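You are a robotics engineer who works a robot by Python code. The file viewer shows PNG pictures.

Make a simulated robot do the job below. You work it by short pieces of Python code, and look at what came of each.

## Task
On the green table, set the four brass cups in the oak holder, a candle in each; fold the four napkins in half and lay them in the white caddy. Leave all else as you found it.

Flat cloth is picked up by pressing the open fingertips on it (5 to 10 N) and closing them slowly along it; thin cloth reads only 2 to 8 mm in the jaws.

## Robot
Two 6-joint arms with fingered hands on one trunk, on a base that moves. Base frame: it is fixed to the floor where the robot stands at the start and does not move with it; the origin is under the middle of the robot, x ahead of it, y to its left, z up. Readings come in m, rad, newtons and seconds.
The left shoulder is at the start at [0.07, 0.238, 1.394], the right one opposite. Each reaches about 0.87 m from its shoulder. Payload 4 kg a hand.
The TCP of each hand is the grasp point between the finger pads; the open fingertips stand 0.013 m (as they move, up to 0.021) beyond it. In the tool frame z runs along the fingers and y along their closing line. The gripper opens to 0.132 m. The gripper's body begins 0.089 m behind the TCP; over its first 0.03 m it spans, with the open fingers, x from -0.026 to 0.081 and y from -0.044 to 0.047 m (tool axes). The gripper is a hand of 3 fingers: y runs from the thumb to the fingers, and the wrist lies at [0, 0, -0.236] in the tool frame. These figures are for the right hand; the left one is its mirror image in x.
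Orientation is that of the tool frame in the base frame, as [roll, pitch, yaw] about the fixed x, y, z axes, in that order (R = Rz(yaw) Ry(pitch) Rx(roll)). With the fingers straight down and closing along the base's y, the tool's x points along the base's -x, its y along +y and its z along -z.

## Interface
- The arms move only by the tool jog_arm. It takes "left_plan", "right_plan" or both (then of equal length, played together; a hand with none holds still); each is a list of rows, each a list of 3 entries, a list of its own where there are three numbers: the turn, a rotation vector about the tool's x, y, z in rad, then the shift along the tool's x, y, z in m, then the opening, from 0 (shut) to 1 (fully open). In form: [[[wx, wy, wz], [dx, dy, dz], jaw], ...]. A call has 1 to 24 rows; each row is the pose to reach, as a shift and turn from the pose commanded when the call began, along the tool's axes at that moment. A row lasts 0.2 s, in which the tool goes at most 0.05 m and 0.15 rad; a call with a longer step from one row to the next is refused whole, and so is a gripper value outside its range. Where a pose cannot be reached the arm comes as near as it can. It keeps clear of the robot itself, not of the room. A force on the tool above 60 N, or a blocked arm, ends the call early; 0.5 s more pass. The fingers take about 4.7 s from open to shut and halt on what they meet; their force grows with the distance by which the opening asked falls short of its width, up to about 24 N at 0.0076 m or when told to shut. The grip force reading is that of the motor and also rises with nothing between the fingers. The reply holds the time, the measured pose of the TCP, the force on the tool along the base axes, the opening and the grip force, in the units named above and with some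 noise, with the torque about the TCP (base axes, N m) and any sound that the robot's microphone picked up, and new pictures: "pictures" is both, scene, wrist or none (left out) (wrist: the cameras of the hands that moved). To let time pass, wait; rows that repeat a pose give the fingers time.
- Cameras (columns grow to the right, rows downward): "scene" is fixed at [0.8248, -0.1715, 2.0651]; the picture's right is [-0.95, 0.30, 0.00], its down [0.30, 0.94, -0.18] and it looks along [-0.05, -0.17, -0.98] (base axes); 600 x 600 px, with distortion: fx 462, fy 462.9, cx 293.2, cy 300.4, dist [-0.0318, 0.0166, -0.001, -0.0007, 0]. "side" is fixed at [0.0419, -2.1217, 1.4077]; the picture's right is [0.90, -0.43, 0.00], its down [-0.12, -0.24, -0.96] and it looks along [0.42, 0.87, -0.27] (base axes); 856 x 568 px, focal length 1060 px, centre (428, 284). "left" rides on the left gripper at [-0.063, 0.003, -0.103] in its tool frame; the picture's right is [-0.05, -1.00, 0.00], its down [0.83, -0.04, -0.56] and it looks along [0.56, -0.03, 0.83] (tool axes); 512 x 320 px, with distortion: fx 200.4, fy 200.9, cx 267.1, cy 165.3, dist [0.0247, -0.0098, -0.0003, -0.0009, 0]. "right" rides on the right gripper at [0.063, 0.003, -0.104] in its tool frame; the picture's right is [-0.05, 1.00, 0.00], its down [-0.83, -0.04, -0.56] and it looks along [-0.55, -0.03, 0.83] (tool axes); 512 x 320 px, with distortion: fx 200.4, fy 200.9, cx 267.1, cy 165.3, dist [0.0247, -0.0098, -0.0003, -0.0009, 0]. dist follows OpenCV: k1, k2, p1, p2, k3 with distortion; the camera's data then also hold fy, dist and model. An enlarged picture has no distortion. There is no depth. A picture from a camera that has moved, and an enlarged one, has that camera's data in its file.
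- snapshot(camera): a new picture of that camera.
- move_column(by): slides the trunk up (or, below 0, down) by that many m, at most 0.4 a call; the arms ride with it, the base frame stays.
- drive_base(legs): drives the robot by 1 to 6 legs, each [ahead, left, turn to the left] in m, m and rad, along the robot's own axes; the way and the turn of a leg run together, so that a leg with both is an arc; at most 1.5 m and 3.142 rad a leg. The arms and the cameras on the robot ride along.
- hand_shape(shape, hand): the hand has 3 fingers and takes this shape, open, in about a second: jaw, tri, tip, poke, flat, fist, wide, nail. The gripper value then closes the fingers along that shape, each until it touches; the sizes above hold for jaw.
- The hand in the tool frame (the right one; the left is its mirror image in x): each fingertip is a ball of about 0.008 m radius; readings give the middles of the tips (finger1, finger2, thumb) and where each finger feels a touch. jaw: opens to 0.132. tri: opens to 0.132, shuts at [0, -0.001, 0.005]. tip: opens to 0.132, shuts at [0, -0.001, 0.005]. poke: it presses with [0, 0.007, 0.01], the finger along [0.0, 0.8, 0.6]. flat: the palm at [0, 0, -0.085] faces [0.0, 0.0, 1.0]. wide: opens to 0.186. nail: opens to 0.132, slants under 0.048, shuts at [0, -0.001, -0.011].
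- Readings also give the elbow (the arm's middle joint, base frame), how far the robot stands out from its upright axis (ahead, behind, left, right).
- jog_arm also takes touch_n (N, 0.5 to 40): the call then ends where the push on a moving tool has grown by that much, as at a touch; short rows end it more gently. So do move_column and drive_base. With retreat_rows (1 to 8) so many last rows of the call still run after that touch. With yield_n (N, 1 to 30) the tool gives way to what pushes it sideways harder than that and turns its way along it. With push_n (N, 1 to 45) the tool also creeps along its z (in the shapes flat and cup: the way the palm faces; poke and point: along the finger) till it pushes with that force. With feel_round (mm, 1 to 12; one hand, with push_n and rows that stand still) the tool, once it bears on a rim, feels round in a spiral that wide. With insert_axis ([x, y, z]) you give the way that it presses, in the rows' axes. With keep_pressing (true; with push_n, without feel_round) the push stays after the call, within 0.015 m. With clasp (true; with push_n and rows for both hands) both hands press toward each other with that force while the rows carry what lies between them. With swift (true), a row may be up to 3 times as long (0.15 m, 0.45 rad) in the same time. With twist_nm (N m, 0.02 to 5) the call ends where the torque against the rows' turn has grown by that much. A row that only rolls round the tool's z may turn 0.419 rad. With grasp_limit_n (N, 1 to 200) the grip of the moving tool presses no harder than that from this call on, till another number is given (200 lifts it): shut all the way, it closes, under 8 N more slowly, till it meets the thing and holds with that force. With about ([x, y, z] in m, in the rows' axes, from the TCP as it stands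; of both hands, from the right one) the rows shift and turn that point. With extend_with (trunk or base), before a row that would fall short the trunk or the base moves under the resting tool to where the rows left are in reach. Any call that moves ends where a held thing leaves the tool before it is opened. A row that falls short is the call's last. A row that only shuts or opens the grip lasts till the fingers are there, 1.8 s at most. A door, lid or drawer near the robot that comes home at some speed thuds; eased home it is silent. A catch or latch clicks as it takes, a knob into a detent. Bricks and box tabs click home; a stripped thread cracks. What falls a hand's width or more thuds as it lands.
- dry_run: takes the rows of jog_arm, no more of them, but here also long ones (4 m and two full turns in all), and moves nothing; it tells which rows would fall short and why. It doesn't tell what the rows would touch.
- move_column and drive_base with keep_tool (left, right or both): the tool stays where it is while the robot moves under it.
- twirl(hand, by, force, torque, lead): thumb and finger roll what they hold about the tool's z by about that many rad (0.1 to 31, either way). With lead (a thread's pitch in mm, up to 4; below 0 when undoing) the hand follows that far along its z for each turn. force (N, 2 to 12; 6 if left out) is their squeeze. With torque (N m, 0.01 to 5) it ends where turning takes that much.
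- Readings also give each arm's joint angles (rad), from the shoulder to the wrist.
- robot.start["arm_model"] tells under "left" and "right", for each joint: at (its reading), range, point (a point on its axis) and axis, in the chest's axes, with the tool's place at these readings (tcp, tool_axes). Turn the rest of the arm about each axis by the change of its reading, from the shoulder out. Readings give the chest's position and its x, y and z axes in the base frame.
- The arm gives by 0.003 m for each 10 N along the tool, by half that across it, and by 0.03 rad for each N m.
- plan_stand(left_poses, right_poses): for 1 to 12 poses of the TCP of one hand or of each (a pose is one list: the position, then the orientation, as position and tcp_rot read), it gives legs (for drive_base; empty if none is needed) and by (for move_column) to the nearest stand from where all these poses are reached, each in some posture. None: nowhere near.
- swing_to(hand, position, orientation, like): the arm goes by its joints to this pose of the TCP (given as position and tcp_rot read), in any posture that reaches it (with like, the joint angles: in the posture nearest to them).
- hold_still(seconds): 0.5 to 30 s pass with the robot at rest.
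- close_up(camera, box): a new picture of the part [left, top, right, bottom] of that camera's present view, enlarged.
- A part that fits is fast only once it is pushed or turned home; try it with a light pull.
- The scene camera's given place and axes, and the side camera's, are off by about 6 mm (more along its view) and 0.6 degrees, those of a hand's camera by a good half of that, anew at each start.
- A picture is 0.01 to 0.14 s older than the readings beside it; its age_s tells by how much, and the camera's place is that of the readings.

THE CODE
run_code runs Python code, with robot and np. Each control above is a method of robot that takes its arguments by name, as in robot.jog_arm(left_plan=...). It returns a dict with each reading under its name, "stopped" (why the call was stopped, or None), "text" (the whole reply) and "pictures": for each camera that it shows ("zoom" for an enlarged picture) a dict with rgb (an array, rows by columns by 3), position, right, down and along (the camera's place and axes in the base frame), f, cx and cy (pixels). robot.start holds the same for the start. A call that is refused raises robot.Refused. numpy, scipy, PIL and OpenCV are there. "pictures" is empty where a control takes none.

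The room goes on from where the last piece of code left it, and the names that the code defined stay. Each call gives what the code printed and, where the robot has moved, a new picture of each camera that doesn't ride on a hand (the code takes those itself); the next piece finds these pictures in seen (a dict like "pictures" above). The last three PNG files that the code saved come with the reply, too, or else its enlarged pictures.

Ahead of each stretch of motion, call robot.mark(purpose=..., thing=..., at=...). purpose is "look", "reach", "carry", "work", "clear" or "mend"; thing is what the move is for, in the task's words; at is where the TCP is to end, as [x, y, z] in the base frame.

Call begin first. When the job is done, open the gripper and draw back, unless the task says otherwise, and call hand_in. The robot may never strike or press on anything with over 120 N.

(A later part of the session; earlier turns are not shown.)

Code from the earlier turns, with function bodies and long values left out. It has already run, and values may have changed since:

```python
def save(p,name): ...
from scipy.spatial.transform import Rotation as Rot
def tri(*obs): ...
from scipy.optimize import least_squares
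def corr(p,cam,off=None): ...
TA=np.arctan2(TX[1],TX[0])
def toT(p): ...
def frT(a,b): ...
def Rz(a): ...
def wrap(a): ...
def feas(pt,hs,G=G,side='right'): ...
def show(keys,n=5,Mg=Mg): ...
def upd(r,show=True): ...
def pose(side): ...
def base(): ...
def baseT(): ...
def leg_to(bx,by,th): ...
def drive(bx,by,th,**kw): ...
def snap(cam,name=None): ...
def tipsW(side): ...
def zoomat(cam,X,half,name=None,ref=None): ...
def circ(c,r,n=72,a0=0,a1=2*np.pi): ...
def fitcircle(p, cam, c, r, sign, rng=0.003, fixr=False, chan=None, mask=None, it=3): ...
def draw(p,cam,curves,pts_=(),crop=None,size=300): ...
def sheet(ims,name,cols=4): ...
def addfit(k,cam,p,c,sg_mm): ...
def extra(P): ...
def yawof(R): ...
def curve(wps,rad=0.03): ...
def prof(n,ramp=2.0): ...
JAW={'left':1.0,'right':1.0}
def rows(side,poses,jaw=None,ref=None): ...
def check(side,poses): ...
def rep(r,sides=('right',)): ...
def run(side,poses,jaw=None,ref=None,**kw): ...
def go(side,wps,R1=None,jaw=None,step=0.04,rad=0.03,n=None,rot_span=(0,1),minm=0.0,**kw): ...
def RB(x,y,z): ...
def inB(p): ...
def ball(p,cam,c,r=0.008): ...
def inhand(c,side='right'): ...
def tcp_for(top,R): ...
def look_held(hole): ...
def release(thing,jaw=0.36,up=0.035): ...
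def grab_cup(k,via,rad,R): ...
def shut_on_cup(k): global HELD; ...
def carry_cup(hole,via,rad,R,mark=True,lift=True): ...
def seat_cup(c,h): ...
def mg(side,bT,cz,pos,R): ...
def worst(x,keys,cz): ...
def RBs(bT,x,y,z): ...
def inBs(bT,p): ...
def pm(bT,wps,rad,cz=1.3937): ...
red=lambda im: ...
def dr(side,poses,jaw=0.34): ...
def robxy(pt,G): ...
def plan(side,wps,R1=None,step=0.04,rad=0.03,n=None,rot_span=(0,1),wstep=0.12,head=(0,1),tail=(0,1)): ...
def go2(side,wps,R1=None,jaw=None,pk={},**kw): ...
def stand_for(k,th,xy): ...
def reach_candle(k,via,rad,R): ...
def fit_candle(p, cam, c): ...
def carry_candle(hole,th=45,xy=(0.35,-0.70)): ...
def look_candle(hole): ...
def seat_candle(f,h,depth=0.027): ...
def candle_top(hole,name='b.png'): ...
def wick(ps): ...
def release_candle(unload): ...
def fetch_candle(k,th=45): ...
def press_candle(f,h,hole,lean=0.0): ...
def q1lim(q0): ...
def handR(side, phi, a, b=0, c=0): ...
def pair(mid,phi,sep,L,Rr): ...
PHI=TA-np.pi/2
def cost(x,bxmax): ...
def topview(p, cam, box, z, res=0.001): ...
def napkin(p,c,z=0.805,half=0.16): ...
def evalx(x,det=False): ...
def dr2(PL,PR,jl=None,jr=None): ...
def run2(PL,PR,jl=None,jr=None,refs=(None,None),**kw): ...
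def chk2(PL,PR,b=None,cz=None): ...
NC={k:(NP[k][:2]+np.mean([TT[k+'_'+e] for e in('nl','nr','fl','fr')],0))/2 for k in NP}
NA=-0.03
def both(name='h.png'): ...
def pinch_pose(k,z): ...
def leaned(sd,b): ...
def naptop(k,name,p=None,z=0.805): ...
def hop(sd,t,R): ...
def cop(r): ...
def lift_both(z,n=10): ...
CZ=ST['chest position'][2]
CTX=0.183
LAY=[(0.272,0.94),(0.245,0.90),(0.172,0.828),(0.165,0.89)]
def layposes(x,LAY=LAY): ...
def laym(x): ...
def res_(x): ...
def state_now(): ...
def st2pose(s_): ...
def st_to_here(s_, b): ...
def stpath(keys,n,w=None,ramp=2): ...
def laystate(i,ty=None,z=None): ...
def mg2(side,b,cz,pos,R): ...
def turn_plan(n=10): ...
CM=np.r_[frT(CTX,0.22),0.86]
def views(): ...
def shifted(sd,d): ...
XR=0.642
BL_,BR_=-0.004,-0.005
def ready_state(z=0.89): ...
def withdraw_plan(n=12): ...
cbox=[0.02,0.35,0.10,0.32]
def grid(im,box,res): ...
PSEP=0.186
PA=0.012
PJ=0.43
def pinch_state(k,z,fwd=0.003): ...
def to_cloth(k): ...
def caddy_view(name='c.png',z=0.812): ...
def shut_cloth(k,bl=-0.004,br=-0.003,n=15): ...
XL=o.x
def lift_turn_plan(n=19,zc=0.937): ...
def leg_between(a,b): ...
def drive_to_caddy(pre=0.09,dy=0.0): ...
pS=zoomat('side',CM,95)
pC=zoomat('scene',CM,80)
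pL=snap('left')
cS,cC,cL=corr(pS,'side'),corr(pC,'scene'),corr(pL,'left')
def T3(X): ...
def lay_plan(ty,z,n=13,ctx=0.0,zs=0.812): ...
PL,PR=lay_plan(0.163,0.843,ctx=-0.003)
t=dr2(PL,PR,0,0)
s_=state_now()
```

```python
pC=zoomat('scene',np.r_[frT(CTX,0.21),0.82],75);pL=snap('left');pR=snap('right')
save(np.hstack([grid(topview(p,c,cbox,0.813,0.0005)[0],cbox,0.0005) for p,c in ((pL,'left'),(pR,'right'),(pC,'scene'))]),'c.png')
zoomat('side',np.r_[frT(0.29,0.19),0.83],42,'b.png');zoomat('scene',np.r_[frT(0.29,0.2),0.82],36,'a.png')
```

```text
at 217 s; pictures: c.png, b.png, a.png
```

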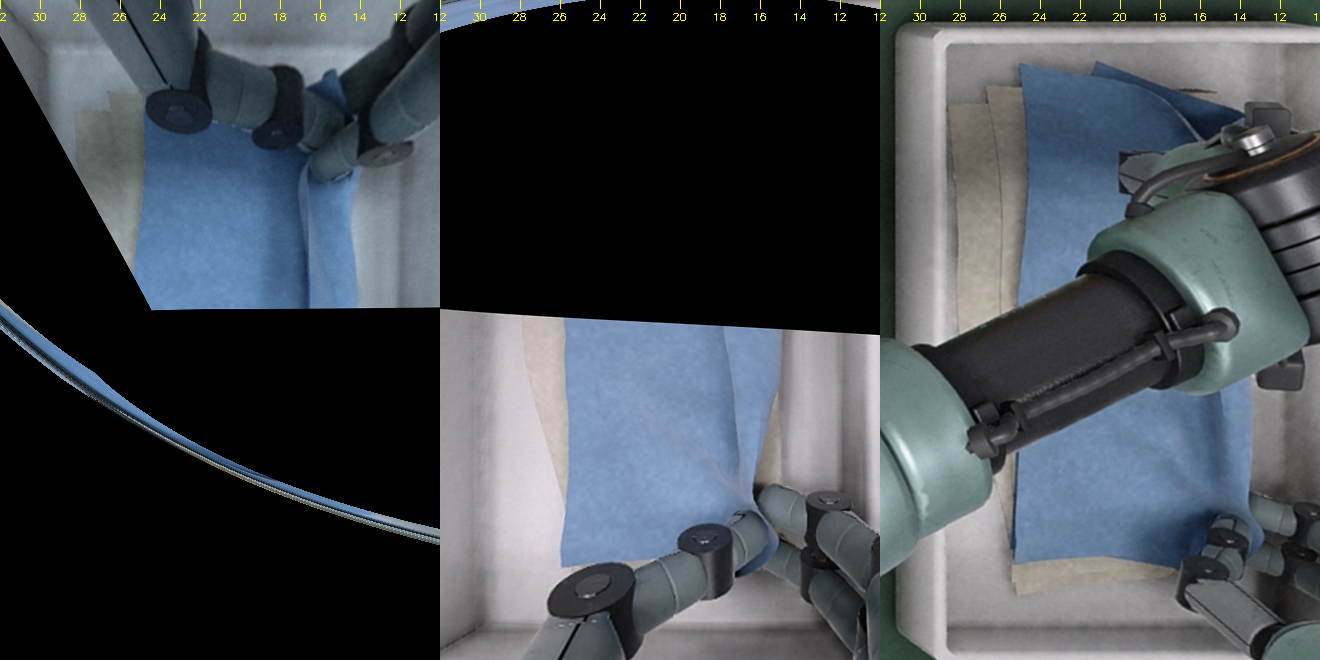

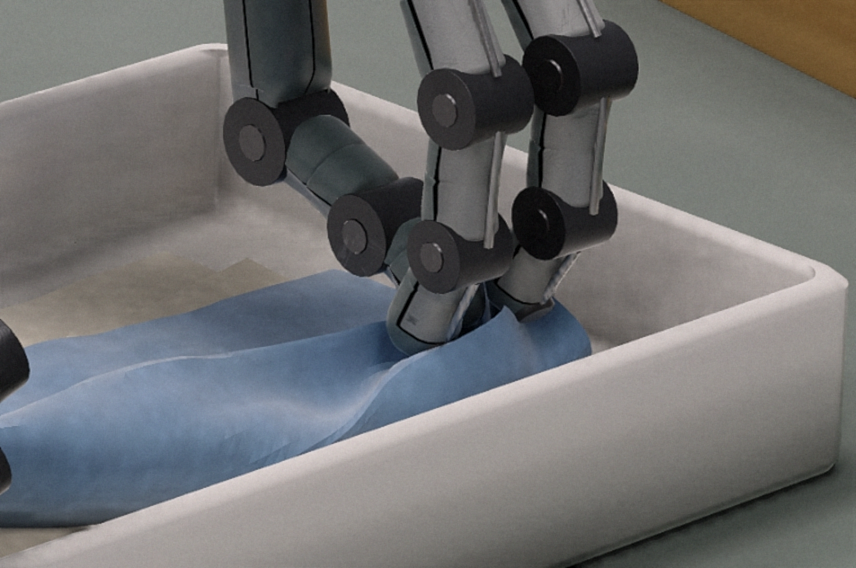

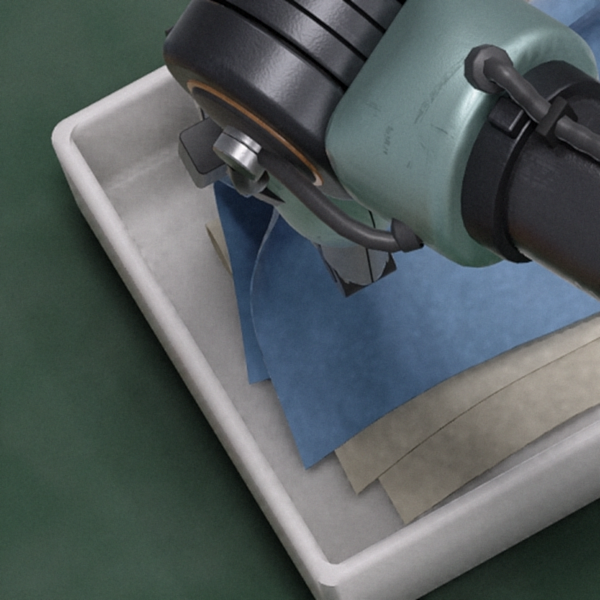

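```python
SEP=0.18
LAY2=[(0.245,0.915),(0.19,0.868),(0.186,0.905)]
def laym2(x,cz):
    b=np.r_[frT(x[0],x[1]),TA+x[2]];return np.array([[mg2(sd,b,cz,*P[sd])[0] for sd in P] for P in layposes(x,LAY2)])
for cz in (CZ,1.29):
  def res2(x):
    A=x[3:].reshape(-1,4);m=laym2(x,cz)
    return np.r_[(A*[0.6,0.3,0.6,0.2]).ravel(),0.7*np.diff(A,axis=0).ravel(),3*min(0,A[1,1]-0.05),1.0*min(0,A[0,1]),25*np.maximum(0,0.04-m).ravel(),10*np.maximum(0,0.2-A[:,0]-A[:,2])]
  for x0 in (np.r_[-0.17,0.66,-0.9,np.tile([0.05,-0.1,0.45,0.3],3)],np.r_[-0.17,0.70,-1.0,np.tile([0.05,-0.1,0.45,0.3],3)]):
    o=least_squares(res2,x0,bounds=(np.r_[-0.4,0.4,-1.5,np.tile([-.3,-.7,-.3,-.6],3)],np.r_[-0.165,0.9,0,np.tile([.9,.6,.9,.6],3)]),diff_step=1e-4,max_nfev=80)
    print(cz,round(o.cost,3),o.x[:2],np.degrees(o.x[2]).round(1),np.degrees(o.x[3:]).reshape(-1,4).round(0).tolist(),laym2(o.x,cz).round(2).tolist())
    if cz==CZ and (x0[1]==0.66 or o.cost<cbest): cbest=o.cost;XL2=o.x
```

```text
1.2616 0.287 [-0.1913  0.6727] -49.4 [[4.0, -2.0, 31.0, 17.0], [2.0, -5.0, 20.0, 16.0], [3.0, -5.0, 24.0, 16.0]] [[0.04, 0.03], [0.04, 0.07], [0.05, 0.03]]
1.2616 1.02 [-0.1721  0.7033] -55.9 [[3.0, -5.0, 27.0, 17.0], [3.0, -2.0, 25.0, 17.0], [3.0, -5.0, 24.0, 17.0]] [[0.09, -0.01], [0.03, 0.14], [0.14, 0.06]]
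1.29 0.227 [-0.1749  0.6807] -51.4 [[7.0, -5.0, 28.0, 19.0], [3.0, -5.0, 25.0, 17.0], [4.0, -5.0, 25.0, 17.0]] [[0.07, 0.04], [0.04, 0.19], [0.08, 0.1]]
1.29 0.205 [-0.1691  0.6962] -54.4 [[3.0, -5.0, 27.0, 19.0], [2.0, -4.0, 24.0, 17.0], [3.0, -5.0, 24.0, 17.0]] [[0.06, 0.03], [0.04, 0.19], [0.1, 0.1]]
at 217 s; pictures: none, as the robot has not moved
```

```python
bL2=np.r_[frT(XL2[0],XL2[1]),TA+XL2[2]]
def lay2(i,ty=None,z=None,sep=None):
    A=XL2[3:].reshape(-1,4)[i];return np.r_[frT(CTX-0.003,LAY2[i][0] if ty is None else ty),LAY2[i][1] if z is None else z,PHI,SEP if sep is None else sep,A[0],A[1],0,A[2],A[3],0]
def fit_lean(st,b=None,want=0.04):
    b=base() if b is None else b;st=st.copy();ix=[5,6,8,9];x0=st[ix].copy()
    def f(x):
        t=st.copy();t[ix]=x;P=st2pose(t);return np.r_[x-x0,20*np.maximum(0,want-np.array([mg2(sd,b,CZ,*P[sd])[0] for sd in P]))]
    st[ix]=least_squares(f,x0+1e-3,diff_step=1e-3,max_nfev=30).x;return st
s0=state_now();sep=s0[4]
top=fit_lean(lay2(0,0.287,0.935,sep));m1=fit_lean(lay2(0,0.19,0.885,sep));m2=fit_lean(lay2(0,0.24,0.925,sep))
for k in (m1,m2,top): print(T3(k),np.degrees(k[5:]).round(0))
m1[[5,6,8,9]]=(m1[[5,6,8,9]]+s0[[5,6,8,9]])/2
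PL,PR=stpath([s0,m1,m2,top],12);chk2(PL,PR);t=dr2(PL,PR,0,0);print(t)
w1=st_to_here(lay2(0),bL2);print('W1 here',T3(w1),np.degrees(w1[3]-PHI))
```

```text
[0.18  0.19  0.885] [  2. -14.   0.  31.  17.   0.]
[0.18  0.24  0.925] [ 4. -2.  0. 31. 17.  0.]
[0.18  0.287 0.935] [ 4. -2.  0. 34. 16.  0.]
left [0.02 0.06 0.07 0.07 0.07 0.1  0.05 0.08 0.1  0.09 0.08 0.06]
right [0.23 0.25 0.22 0.18 0.14 0.11 0.07 0.06 0.05 0.04 0.04 0.04]
every row is in reach
left fingertips at the last pose, as now bent (base frame): [[0.781, -0.786, 0.931], [0.806, -0.788, 0.933], [0.792, -0.779, 0.934]]
right fingertips at the last pose, as now bent (base frame): [[0.635, -0.833, 0.935], [0.616, -0.836, 0.922], [0.62, -0.825, 0.934]]
W1 here [0.1681 0.2905 0.915 ] -3.439440422953242
at 217 s; pictures: scene, side
```

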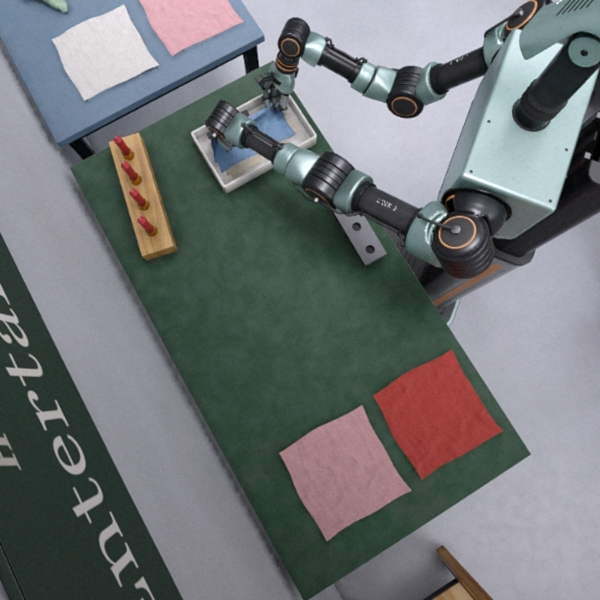

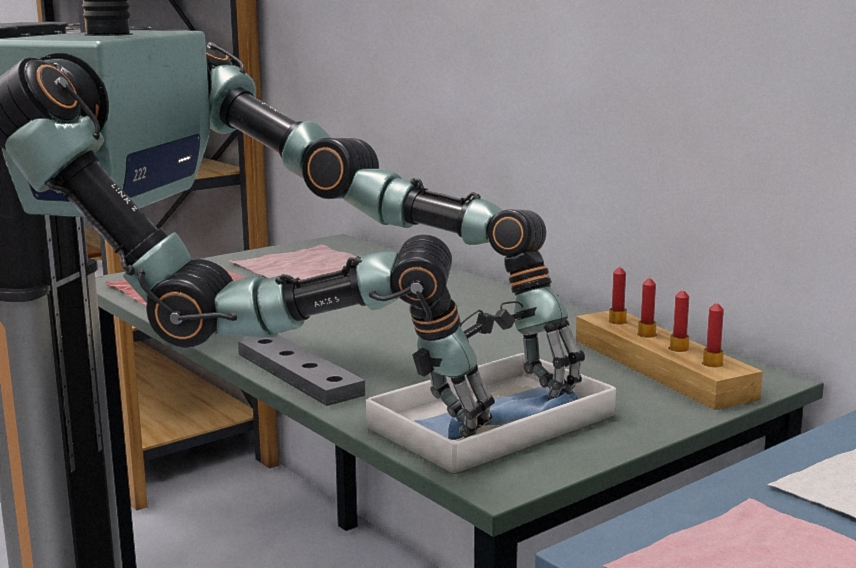

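```python
robot.mark(purpose='mend',thing='napkin',at=[*map(float,frT(CTX,0.19)),0.868])
r=run2(PL,PR,0.0,0.0)
s_=state_now();print(T3(s_),s_[3:])
both();pS=zoomat('side',CM,95,'b.png');pC=zoomat('scene',CM,80,'a.png')
```

```text
left t 220.6 stop None pos [0.7934, -0.7858, 0.9346] rot [3.098, 0.072, 0.232] F [-1.7, -0.2, 0.1] w 0.0046 gf 24.5
right t 220.6 stop None pos [0.6189, -0.8256, 0.9343] rot [-2.871, -0.599, 0.229] F [1.9, 0.0, -0.3] w 0.0038 gf 24.5
    {"left joints allow a turn about the tool's z of": [2.443, -3.491], "right joints allow a turn about the tool's z of": [2.094, -3.84]}
[0.1804 0.2875 0.9345] [-1.3466  0.179   0.0717 -0.0441  0.0077  0.5979  0.2733  0.0041]
at 221 s; pictures: scene, side, h.png, b.png, a.png
```

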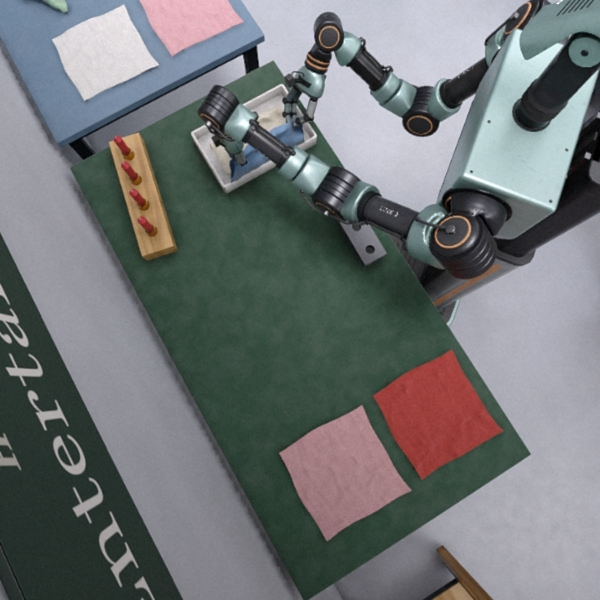

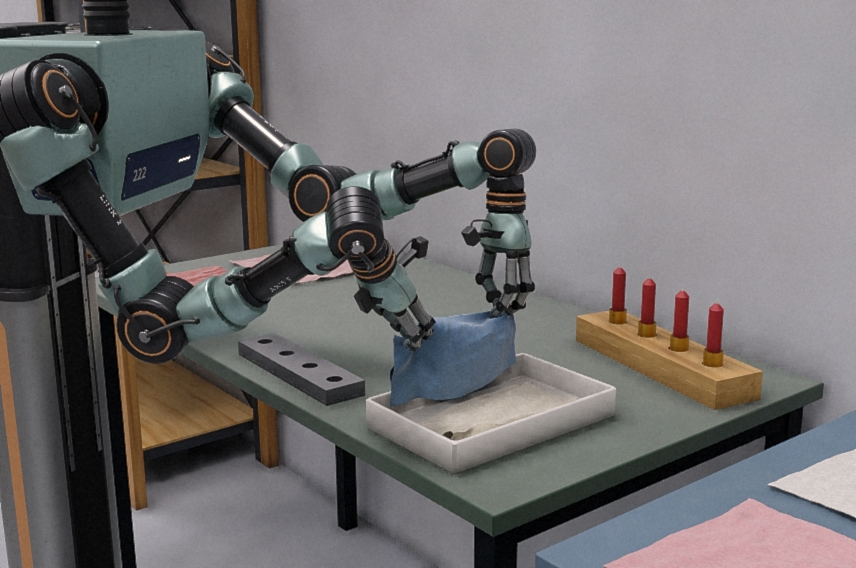

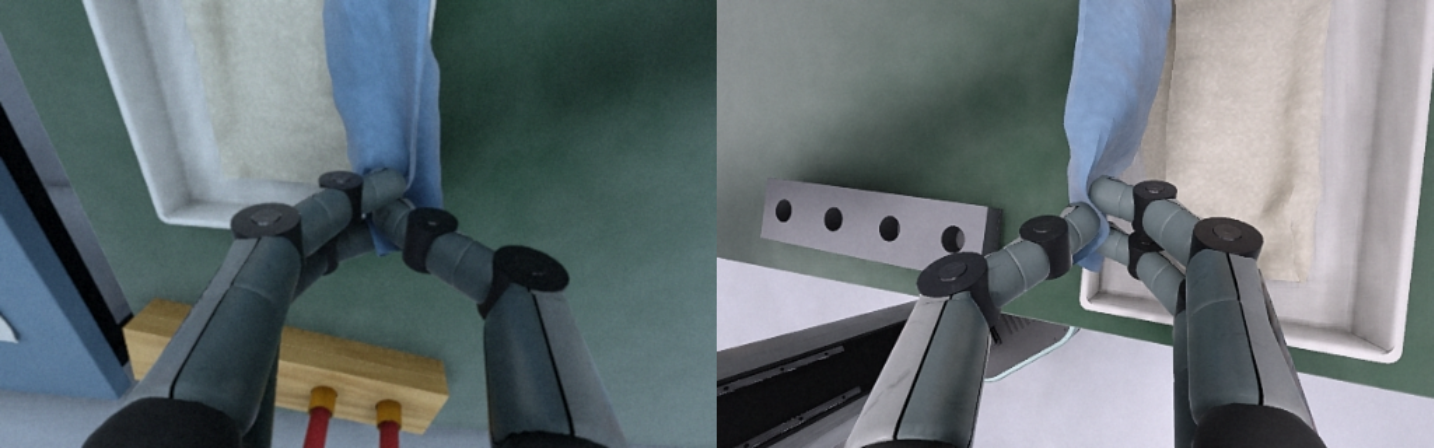

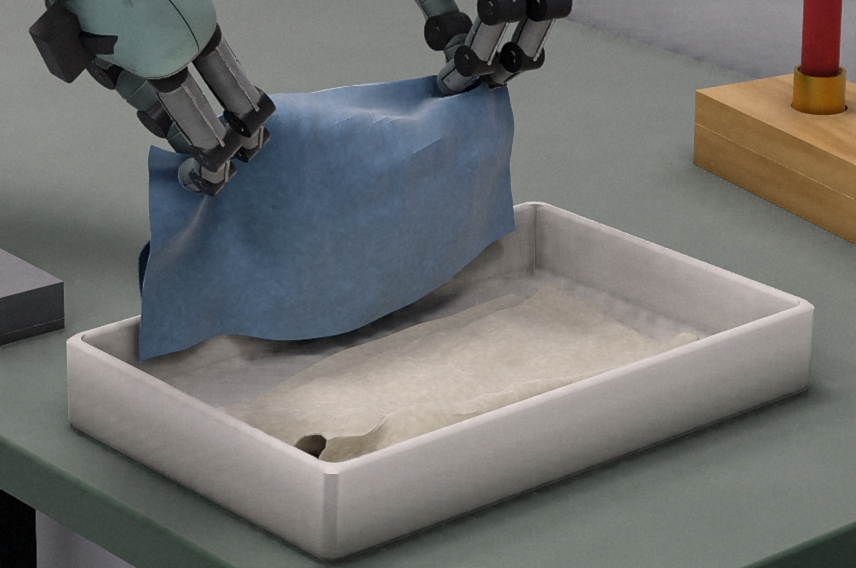

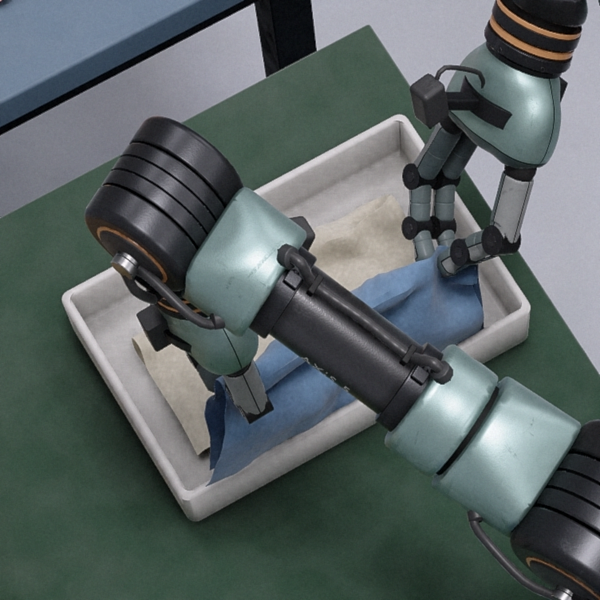

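```python
s0=state_now();sep=s0[4]-0.002
k1=fit_lean(lay2(0,0.268,0.905,sep));print(np.degrees(k1[5:]).round(0))
PL,PR=stpath([s0,k1],4);chk2(PL,PR);t=dr2(PL,PR,0,0);assert 'every row' in t,t
run2(PL,PR,0.0,0.0)
bT=baseT();drive(bT[0],bT[1]-0.04,bT[2])
s0=state_now();print(T3(s0),s0[3:])
k2=fit_lean(lay2(1,0.185,0.864,sep),want=0.035);print(np.degrees(k2[5:]).round(0))
m=(s0+k2)/2;m[2]+=0.004
PL,PR=stpath([s0,m,k2],6);chk2(PL,PR);t=dr2(PL,PR,0,0);assert 'every row' in t,t
run2(PL,PR,0.0,0.0)
def lay_views(z=0.813):
    pC=zoomat('scene',np.r_[frT(CTX,0.21),0.82],75,'a.png');pL=snap('left');pR=snap('right')
    save(np.hstack([grid(topview(p,c,cbox,z,0.0005)[0],cbox,0.0005) for p,c in ((pL,'left'),(pR,'right'),(pC,'scene'))]),'c.png')
    zoomat('side',np.r_[frT(CTX,0.21),0.84],85,'b.png')
lay_views()
```

```text
[ 4. -2.  0. 31. 17.  0.]
left [0.07 0.07 0.08 0.08]
right [0.05 0.06 0.07 0.07]
left t 222.1 stop None pos [0.7963, -0.8054, 0.9043] rot [3.103, 0.08, 0.225] F [-0.4, -0.2, 0.1] w 0.0046 gf 24.2
right t 222.1 stop None pos [0.6236, -0.8447, 0.9049] rot [-2.838, -0.532, 0.222] F [1.0, -0.3, -0.4] w 0.0038 gf 24.2
    {"left joints allow a turn about the tool's z of": [2.443, -3.316], "right joints allow a turn about the tool's z of": [2.094, -3.84]}
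drive None [ -0.1767   0.6965 -52.6234] t 223.7
[0.1801 0.2268 0.9049] [-1.3434  0.1775  0.0821 -0.0414 -0.0023  0.5334  0.2989 -0.0048]
[ 2. -6.  0. 20. 16.  0.]
left [0.08 0.08 0.09 0.08 0.05 0.03]
right [0.07 0.07 0.07 0.08 0.1  0.1 ]
left t 226.1 stop None pos [0.8157, -0.8864, 0.8635] rot [3.035, 0.04, 0.227] F [0.0, 0.1, -0.2] w 0.0046 gf 24.0
right t 226.1 stop None pos [0.6433, -0.9254, 0.8638] rot [-2.857, -0.349, 0.229] F [0.4, -0.3, -0.2] w 0.0038 gf 24.2
    {"left joints allow a turn about the tool's z of": [2.618, -3.316], "right joints allow a turn about the tool's z of": [2.094, -3.665]}
at 226 s; pictures: scene, side, a.png, c.png, b.png
```

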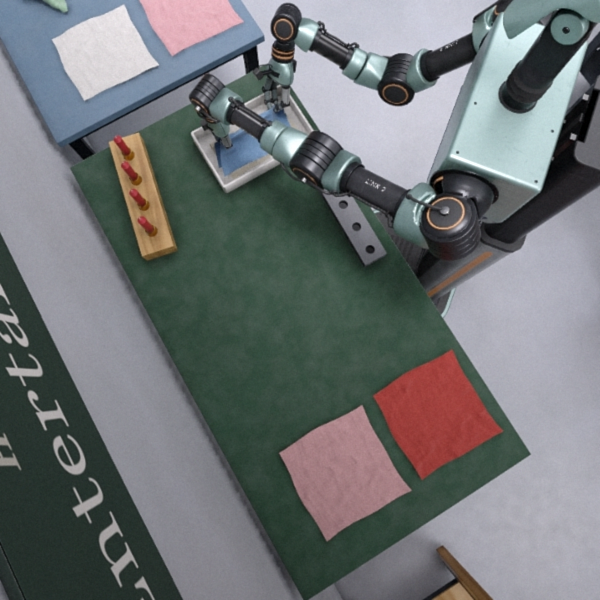

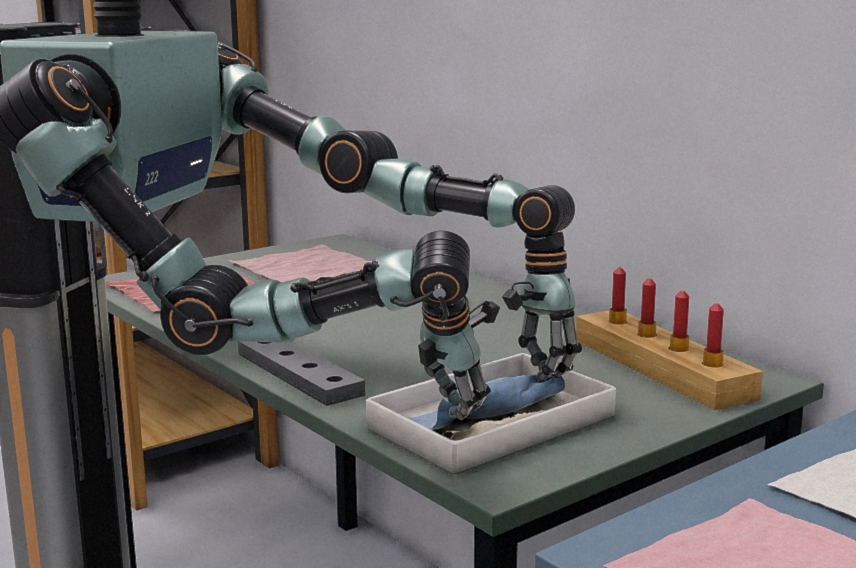

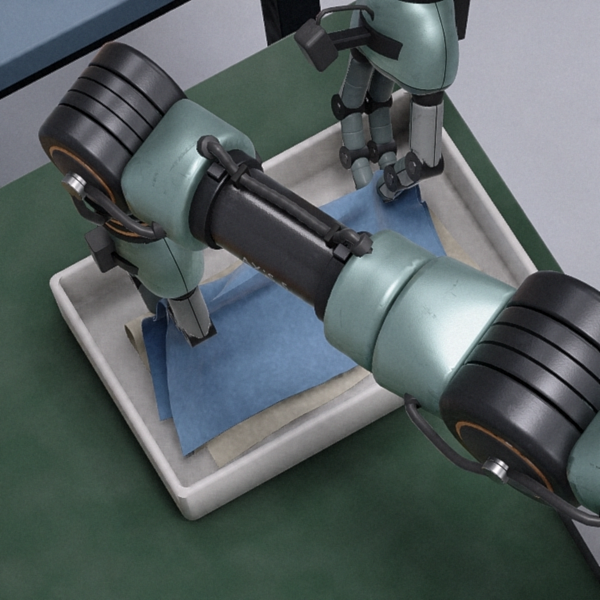

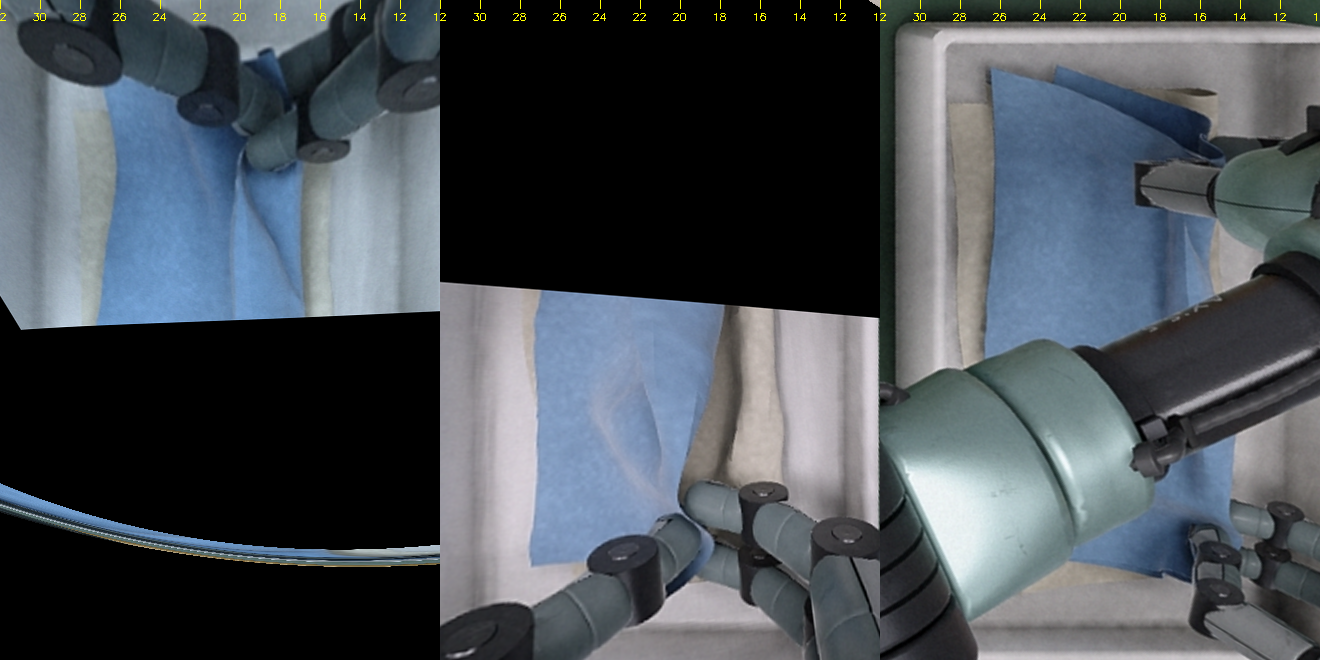

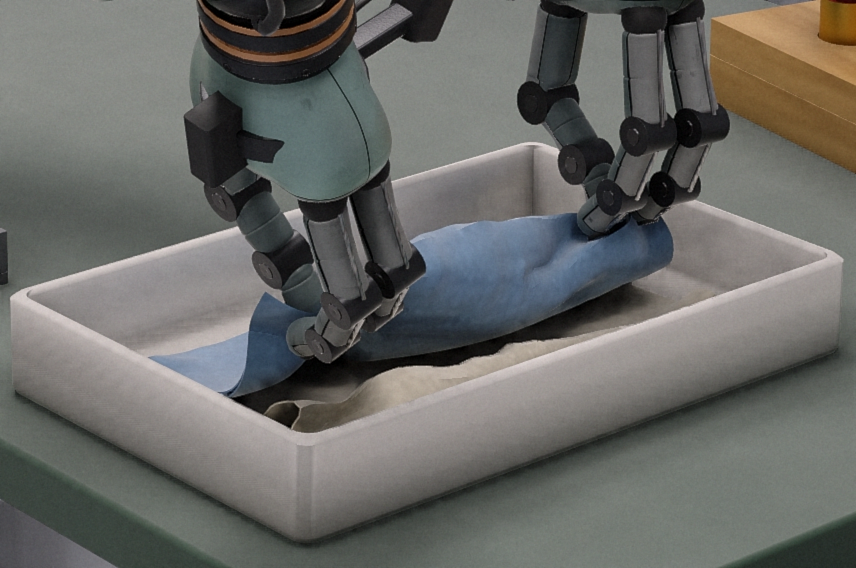

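```python
robot.mark(purpose='clear',thing='napkin',at=[*map(float,frT(CTX,0.186)),0.90])
r=run2([pose('left')],[pose('right')],0.2,0.2)
lay_views()
```

```text
left t 228.0 stop None pos [0.815, -0.8855, 0.8645] rot [3.035, 0.04, 0.227] F [-0.3, -0.2, -0.1] w 0.0266 gf 0.2
right t 228.0 stop None pos [0.6434, -0.9251, 0.8639] rot [-2.857, -0.349, 0.229] F [0.4, -0.3, -0.1] w 0.0266 gf 0.1
    {'left_mean force': [-0.08, 0.11, -0.15], 'right_mean force': [0.34, -0.35, -0.14], "left joints allow a turn about the tool's z of": [2.443, -3.316], "right joints allow a turn about the tool's z of": [2.094, -3.665]}
at 228 s; pictures: scene, side, a.png, c.png, b.png
```

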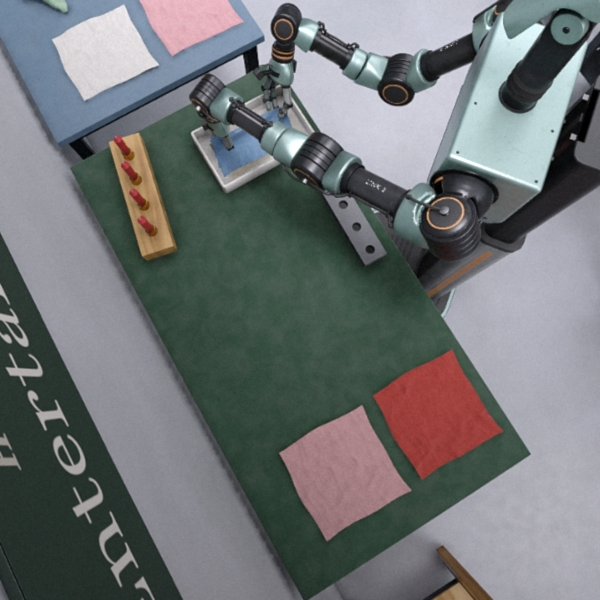

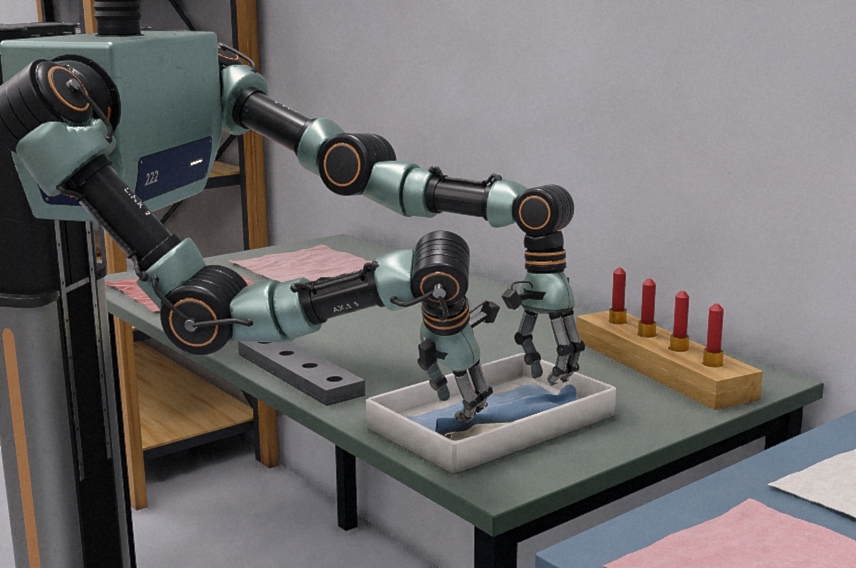

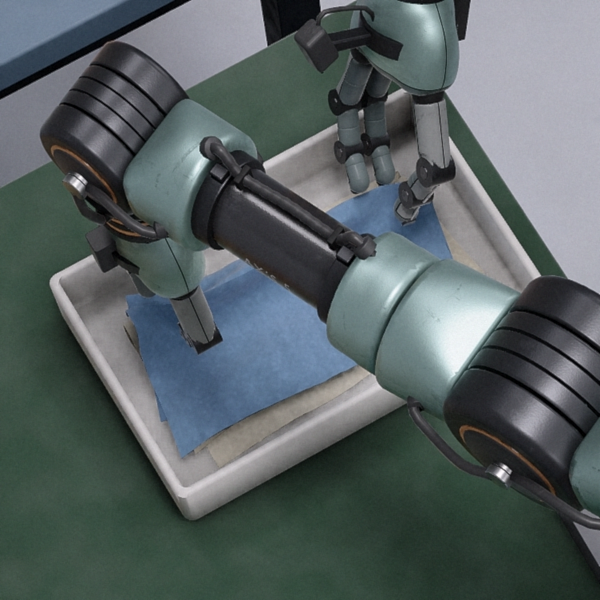

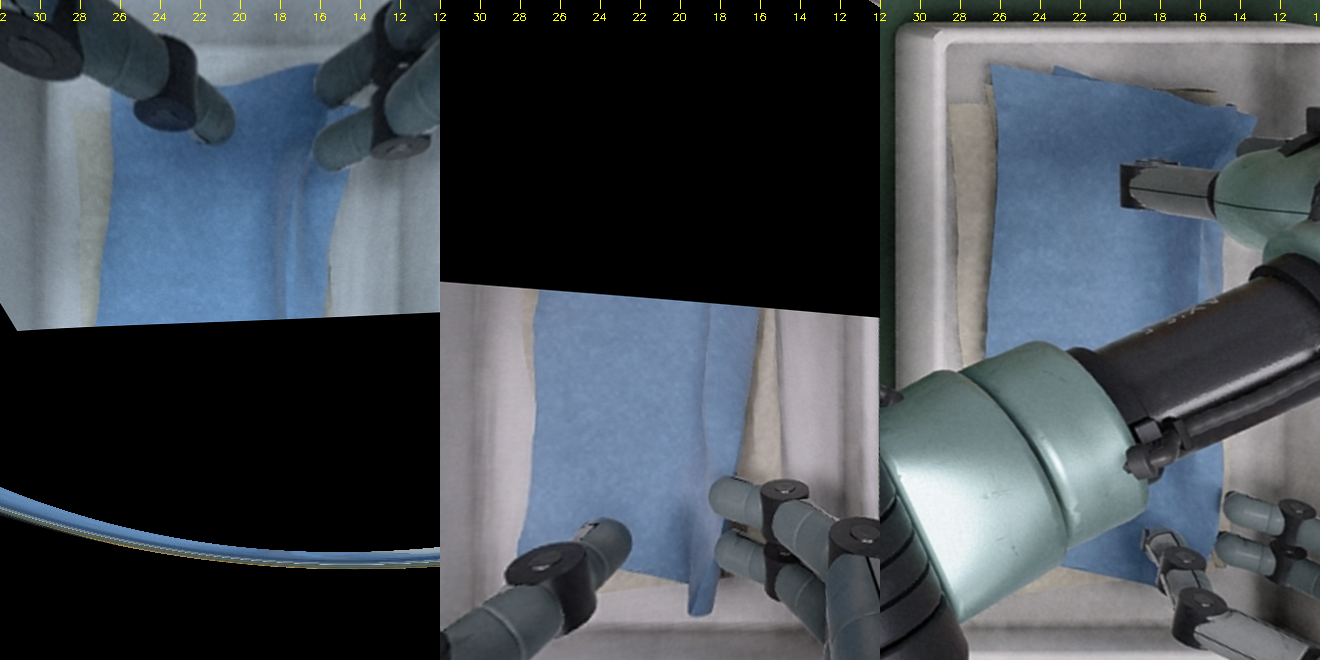

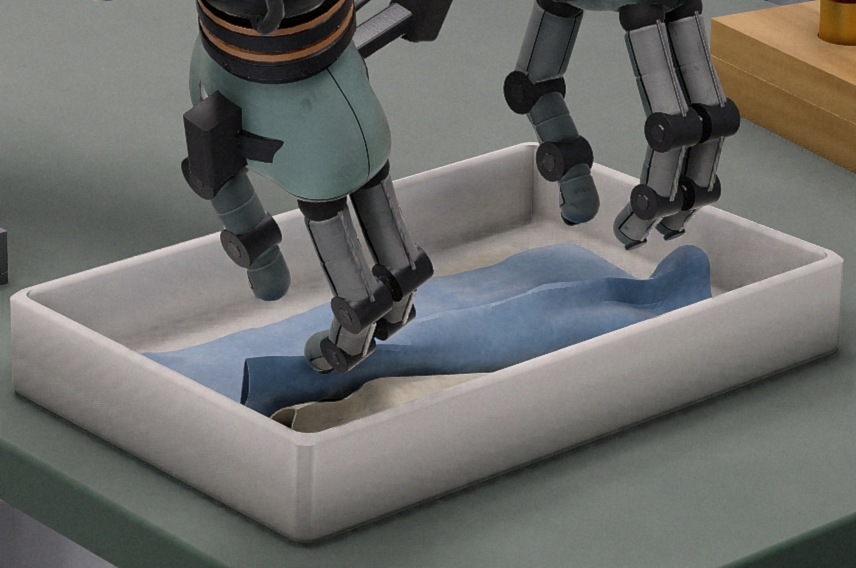

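```python
def withdraw2(n=9,z=0.90):
    s0=state_now();k1=s0.copy();k1[2]=max(z-0.005,s0[2]+0.025);k1=fit_lean(k1,want=0.03)
    s2=ready_state(max(z,k1[2]));s2[4]=PSEP;s2[[5,8]]=0.03
    m=(k1+s2)/2;m[3]=k1[3]+wrap(s2[3]-k1[3])/2;m=fit_lean(m,want=0.05)
    PL,PR=stpath([s0,k1,m,s2],n,w=[0.6,0.8,0.8]);J=[0.2]*2+[PJ]*(n-2);return PL,PR,J
PL,PR,J=withdraw2();chk2(PL,PR);t=dr2(PL,PR,J,J);print(t.split('\n')[0]);assert 'every row' in t
run2(PL,PR,J,J)
def pinch_state(k,z,fwd=0.0):
    return np.r_[frT(*(NC[k]+[fwd+0.0007,0])),z,TA+NA,PSEP,PA,BL_-0.002,0,PA,BR_-0.001,0]
robot.mark(purpose='reach',thing='napkin',at=[*map(float,frT(*NC['red'])),0.815])
drive(*(NC['red']-XR*np.array([np.cos(NA),np.sin(NA)])),np.degrees(NA))
r=to_cloth('red')
caddy_view();both()
```

```text
left [0.05 0.07 0.08 0.09 0.09 0.09 0.09 0.09 0.09]
right [0.08 0.05 0.03 0.02 0.04 0.07 0.12 0.1  0.09]
every row is in reach
Traceback (most recent call last):
  File "code94", line 8, in <module>
    run2(PL,PR,J,J)
    ~~~~^^^^^^^^^^^
  File "code62", line 6, in run2
    r=upd(robot.jog_arm(left_plan=a,right_plan=b,**kw));JAW['left']=a[-1][2];JAW['right']=b[-1][2];rep(r,('left','right'));return r
          ~~~~~~~~~~~~~^^^^^^^^^^^^^^^^^^^^^^^^^^^^^^^
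Refused: row 5 steps farther than a row can; nothing moved
at 228 s; pictures: scene, side
```

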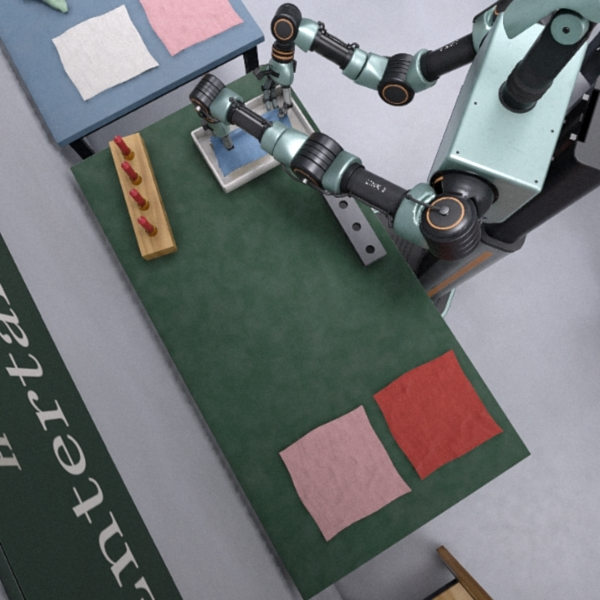

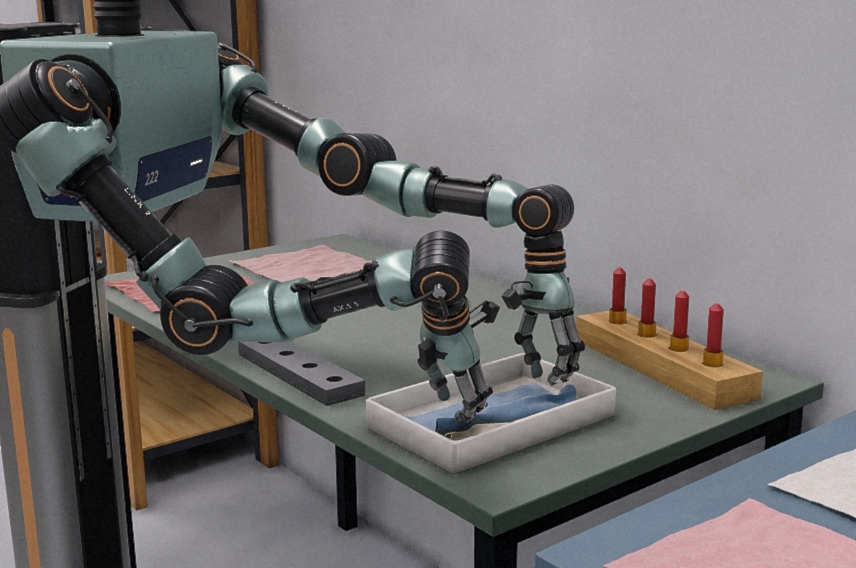

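```python
def steps(P,sd):
    Q=[pose(sd)]+list(P);return max(np.linalg.norm(Q[i+1][0]-Q[i][0]) for i in range(len(P))),max(np.linalg.norm(Rot.from_matrix(Q[i][1].T@Q[i+1][1]).as_rotvec()) for i in range(len(P)))
PL,PR,J=withdraw2(12);print(steps(PL,'left'),steps(PR,'right'));chk2(PL,PR);t=dr2(PL,PR,J,J);print(t.split('\n')[0]);assert 'every row' in t
run2(PL,PR,J,J)
def pinch_state(k,z,fwd=0.0):
    return np.r_[frT(*(NC[k]+[fwd+0.0007,0])),z,TA+NA,PSEP,PA,BL_-0.002,0,PA,BR_-0.001,0]
robot.mark(purpose='reach',thing='napkin',at=[*map(float,frT(*NC['red'])),0.815])
drive(*(NC['red']-XR*np.array([np.cos(NA),np.sin(NA)])),np.degrees(NA))
r=to_cloth('red')
caddy_view();both()
```

```text
(np.float64(0.011695977452901185), np.float64(0.11628403978209073)) (np.float64(0.012476236921952339), np.float64(0.12564710521718564))
left [0.04 0.06 0.08 0.08 0.09 0.09 0.09 0.09 0.09 0.09 0.09 0.09]
right [0.09 0.07 0.04 0.03 0.02 0.02 0.04 0.06 0.09 0.11 0.09 0.09]
every row is in reach
left t 231.0 stop None pos [0.8185, -0.8233, 0.9003] rot [3.138, 0.035, 0.88] F [-0.1, 0.2, -0.3] w 0.0559 gf 0.0
right t 231.0 stop None pos [0.7019, -0.9681, 0.9006] rot [3.133, -0.033, 0.878] F [-0.2, -0.1, 0.0] w 0.0559 gf 0.0
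    {"left joints allow a turn about the tool's z of": [3.142, -2.793], "right joints allow a turn about the tool's z of": [2.793, -3.142]}
drive None [-0.4881  1.1606 -2.1459] t 234.4
left [0.09 0.09 0.1  0.11 0.12 0.11]
right [0.09 0.1  0.11 0.12 0.11 0.1 ]
every row is in reach
left t 236.7 stop None pos [0.4737, 0.1069, 0.819] rot [3.133, 0.016, 1.77] F [-0.2, 0.2, 0.2] w 0.0559 gf 0.0
right t 236.7 stop None pos [0.5092, -0.0752, 0.8193] rot [3.135, -0.016, 1.768] F [0.2, -0.2, 0.1] w 0.0559 gf 0.1
    {"left joints allow a turn about the tool's z of": [3.142, -2.793], "right joints allow a turn about the tool's z of": [2.793, -3.142]}
left t 238.1 stop None pos [0.4751, 0.1071, 0.8145] rot [3.129, 0.017, 1.77] F [-0.2, -0.6, 6.6] w 0.0566 gf 0.0
right t 238.1 stop None pos [0.51, -0.0746, 0.8145] rot [3.129, -0.01, 1.77] F [-1.0, -0.1, 7.5] w 0.0562 gf 0.1
    {'left_mean force': [-0.15, -0.22, 3.36], 'right_mean force': [-0.24, 0.14, 3.54], 'right_touch': [None, None, [-0.0046, -0.0421, 0.014]], "left joints allow a turn about the tool's z of": [3.142, -2.793], "right joints allow a turn about the tool's z of": [2.793, -3.142]}
left centre of pressure toward the fingers -0.013
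right centre of pressure toward the fingers 0.017
left [0.0038 0.0929]
right [-0.0032 -0.092 ]
at 238 s; pictures: scene, side, c.png, h.png
```

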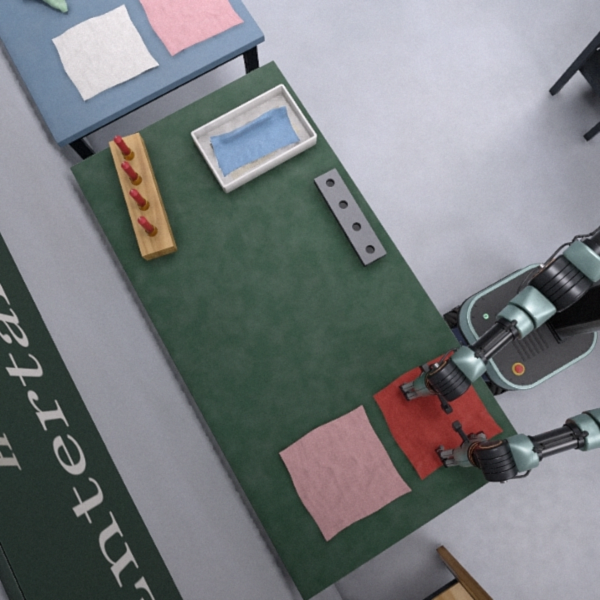

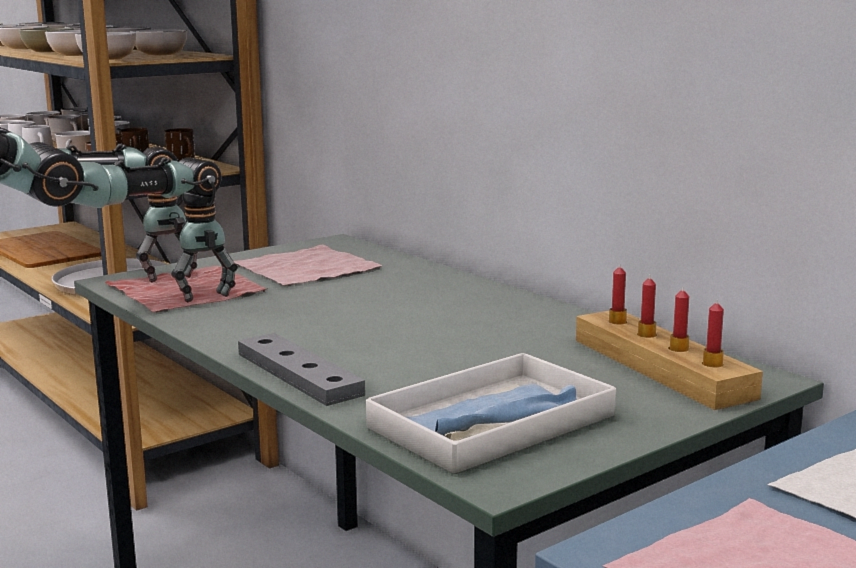

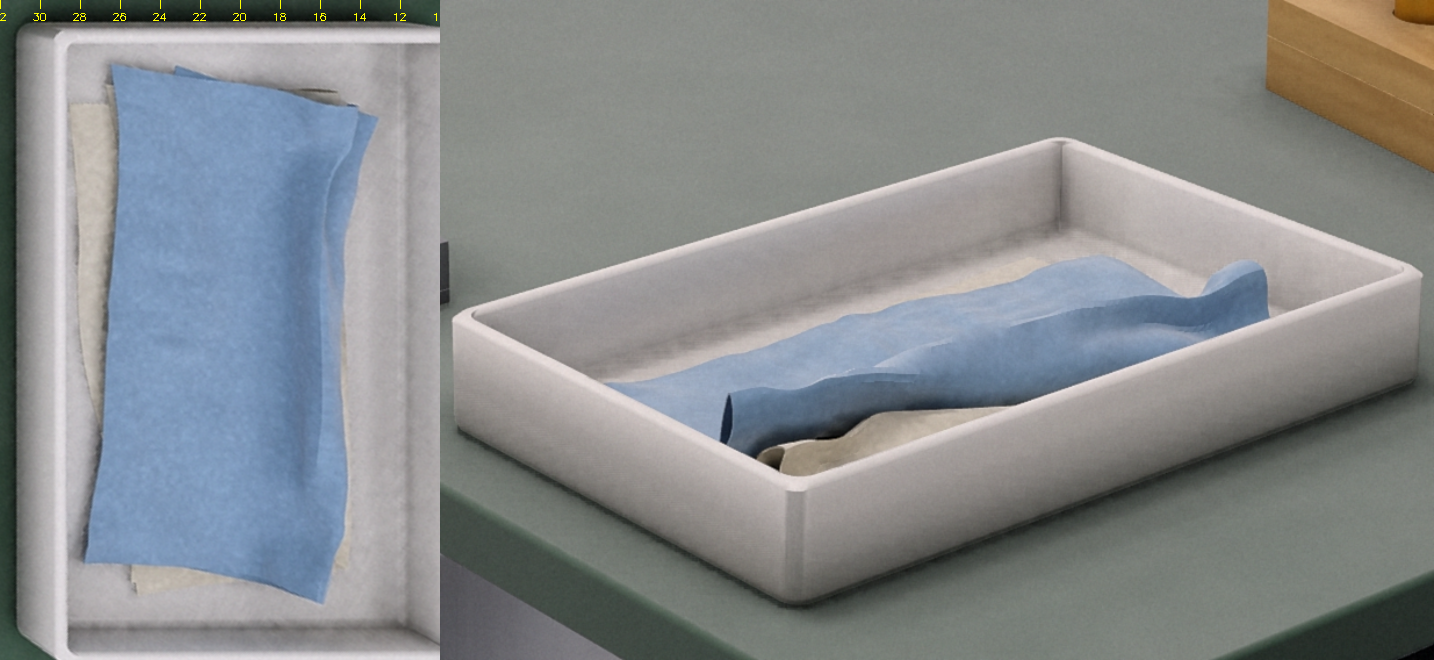

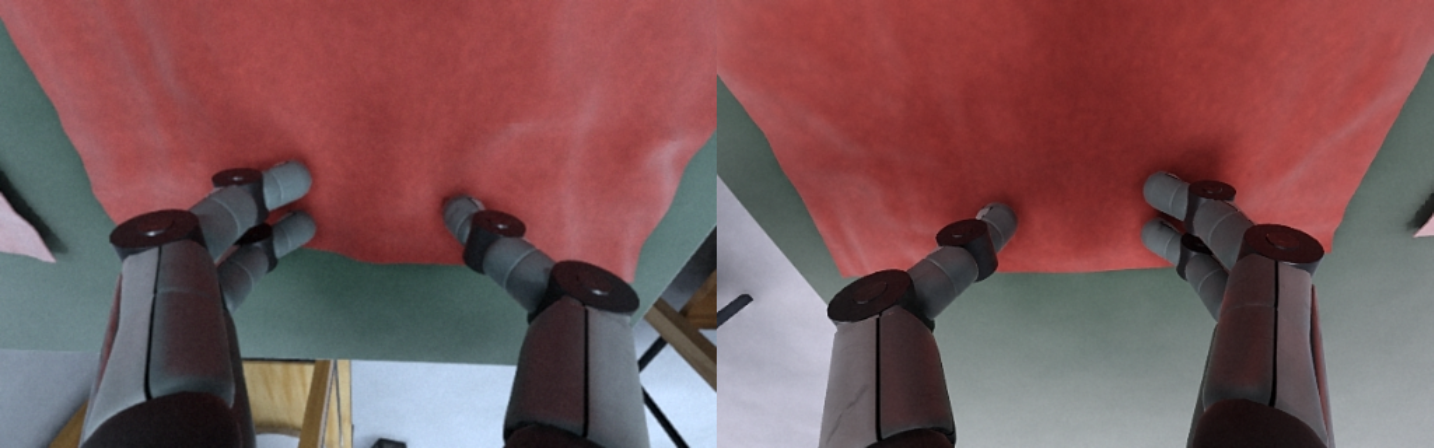

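```python
import inspect
print(baseT(),state_now(),XL,LAY,LAY2,XL2,PHI,SEP,CM,cbox,JAW)
both()
p=snap('scene');save(p['rgb'],'s.png')
```

```text
[-0.4885  1.1608 -2.1459] [ 0.4926  0.0163  0.8145  0.1898  0.185   0.0169 -0.0128  0.0094  0.0101
 -0.0125  0.0094] [-0.1818  0.7374 -0.9288  0.0546 -0.2312  0.5482  0.1979  0.0506 -0.2853
  0.421   0.1511  0.0069 -0.4284  0.3191  0.0128  0.0108 -0.3609  0.282
  0.0061] [(0.268, 0.935), (0.243, 0.9), (0.172, 0.828), (0.165, 0.89)] [(0.245, 0.915), (0.19, 0.868), (0.186, 0.905)] [-0.1913  0.6727 -0.8614  0.0775 -0.0421  0.5325  0.2958  0.0376 -0.0937
  0.3511  0.2842  0.0586 -0.0798  0.4209  0.2772] -1.3433439575567963 0.18 [ 0.7239 -0.8709  0.86  ] [0.02, 0.35, 0.1, 0.32] {'left': 0.43, 'right': 0.43}
at 238 s; pictures: h.png, s.png
```

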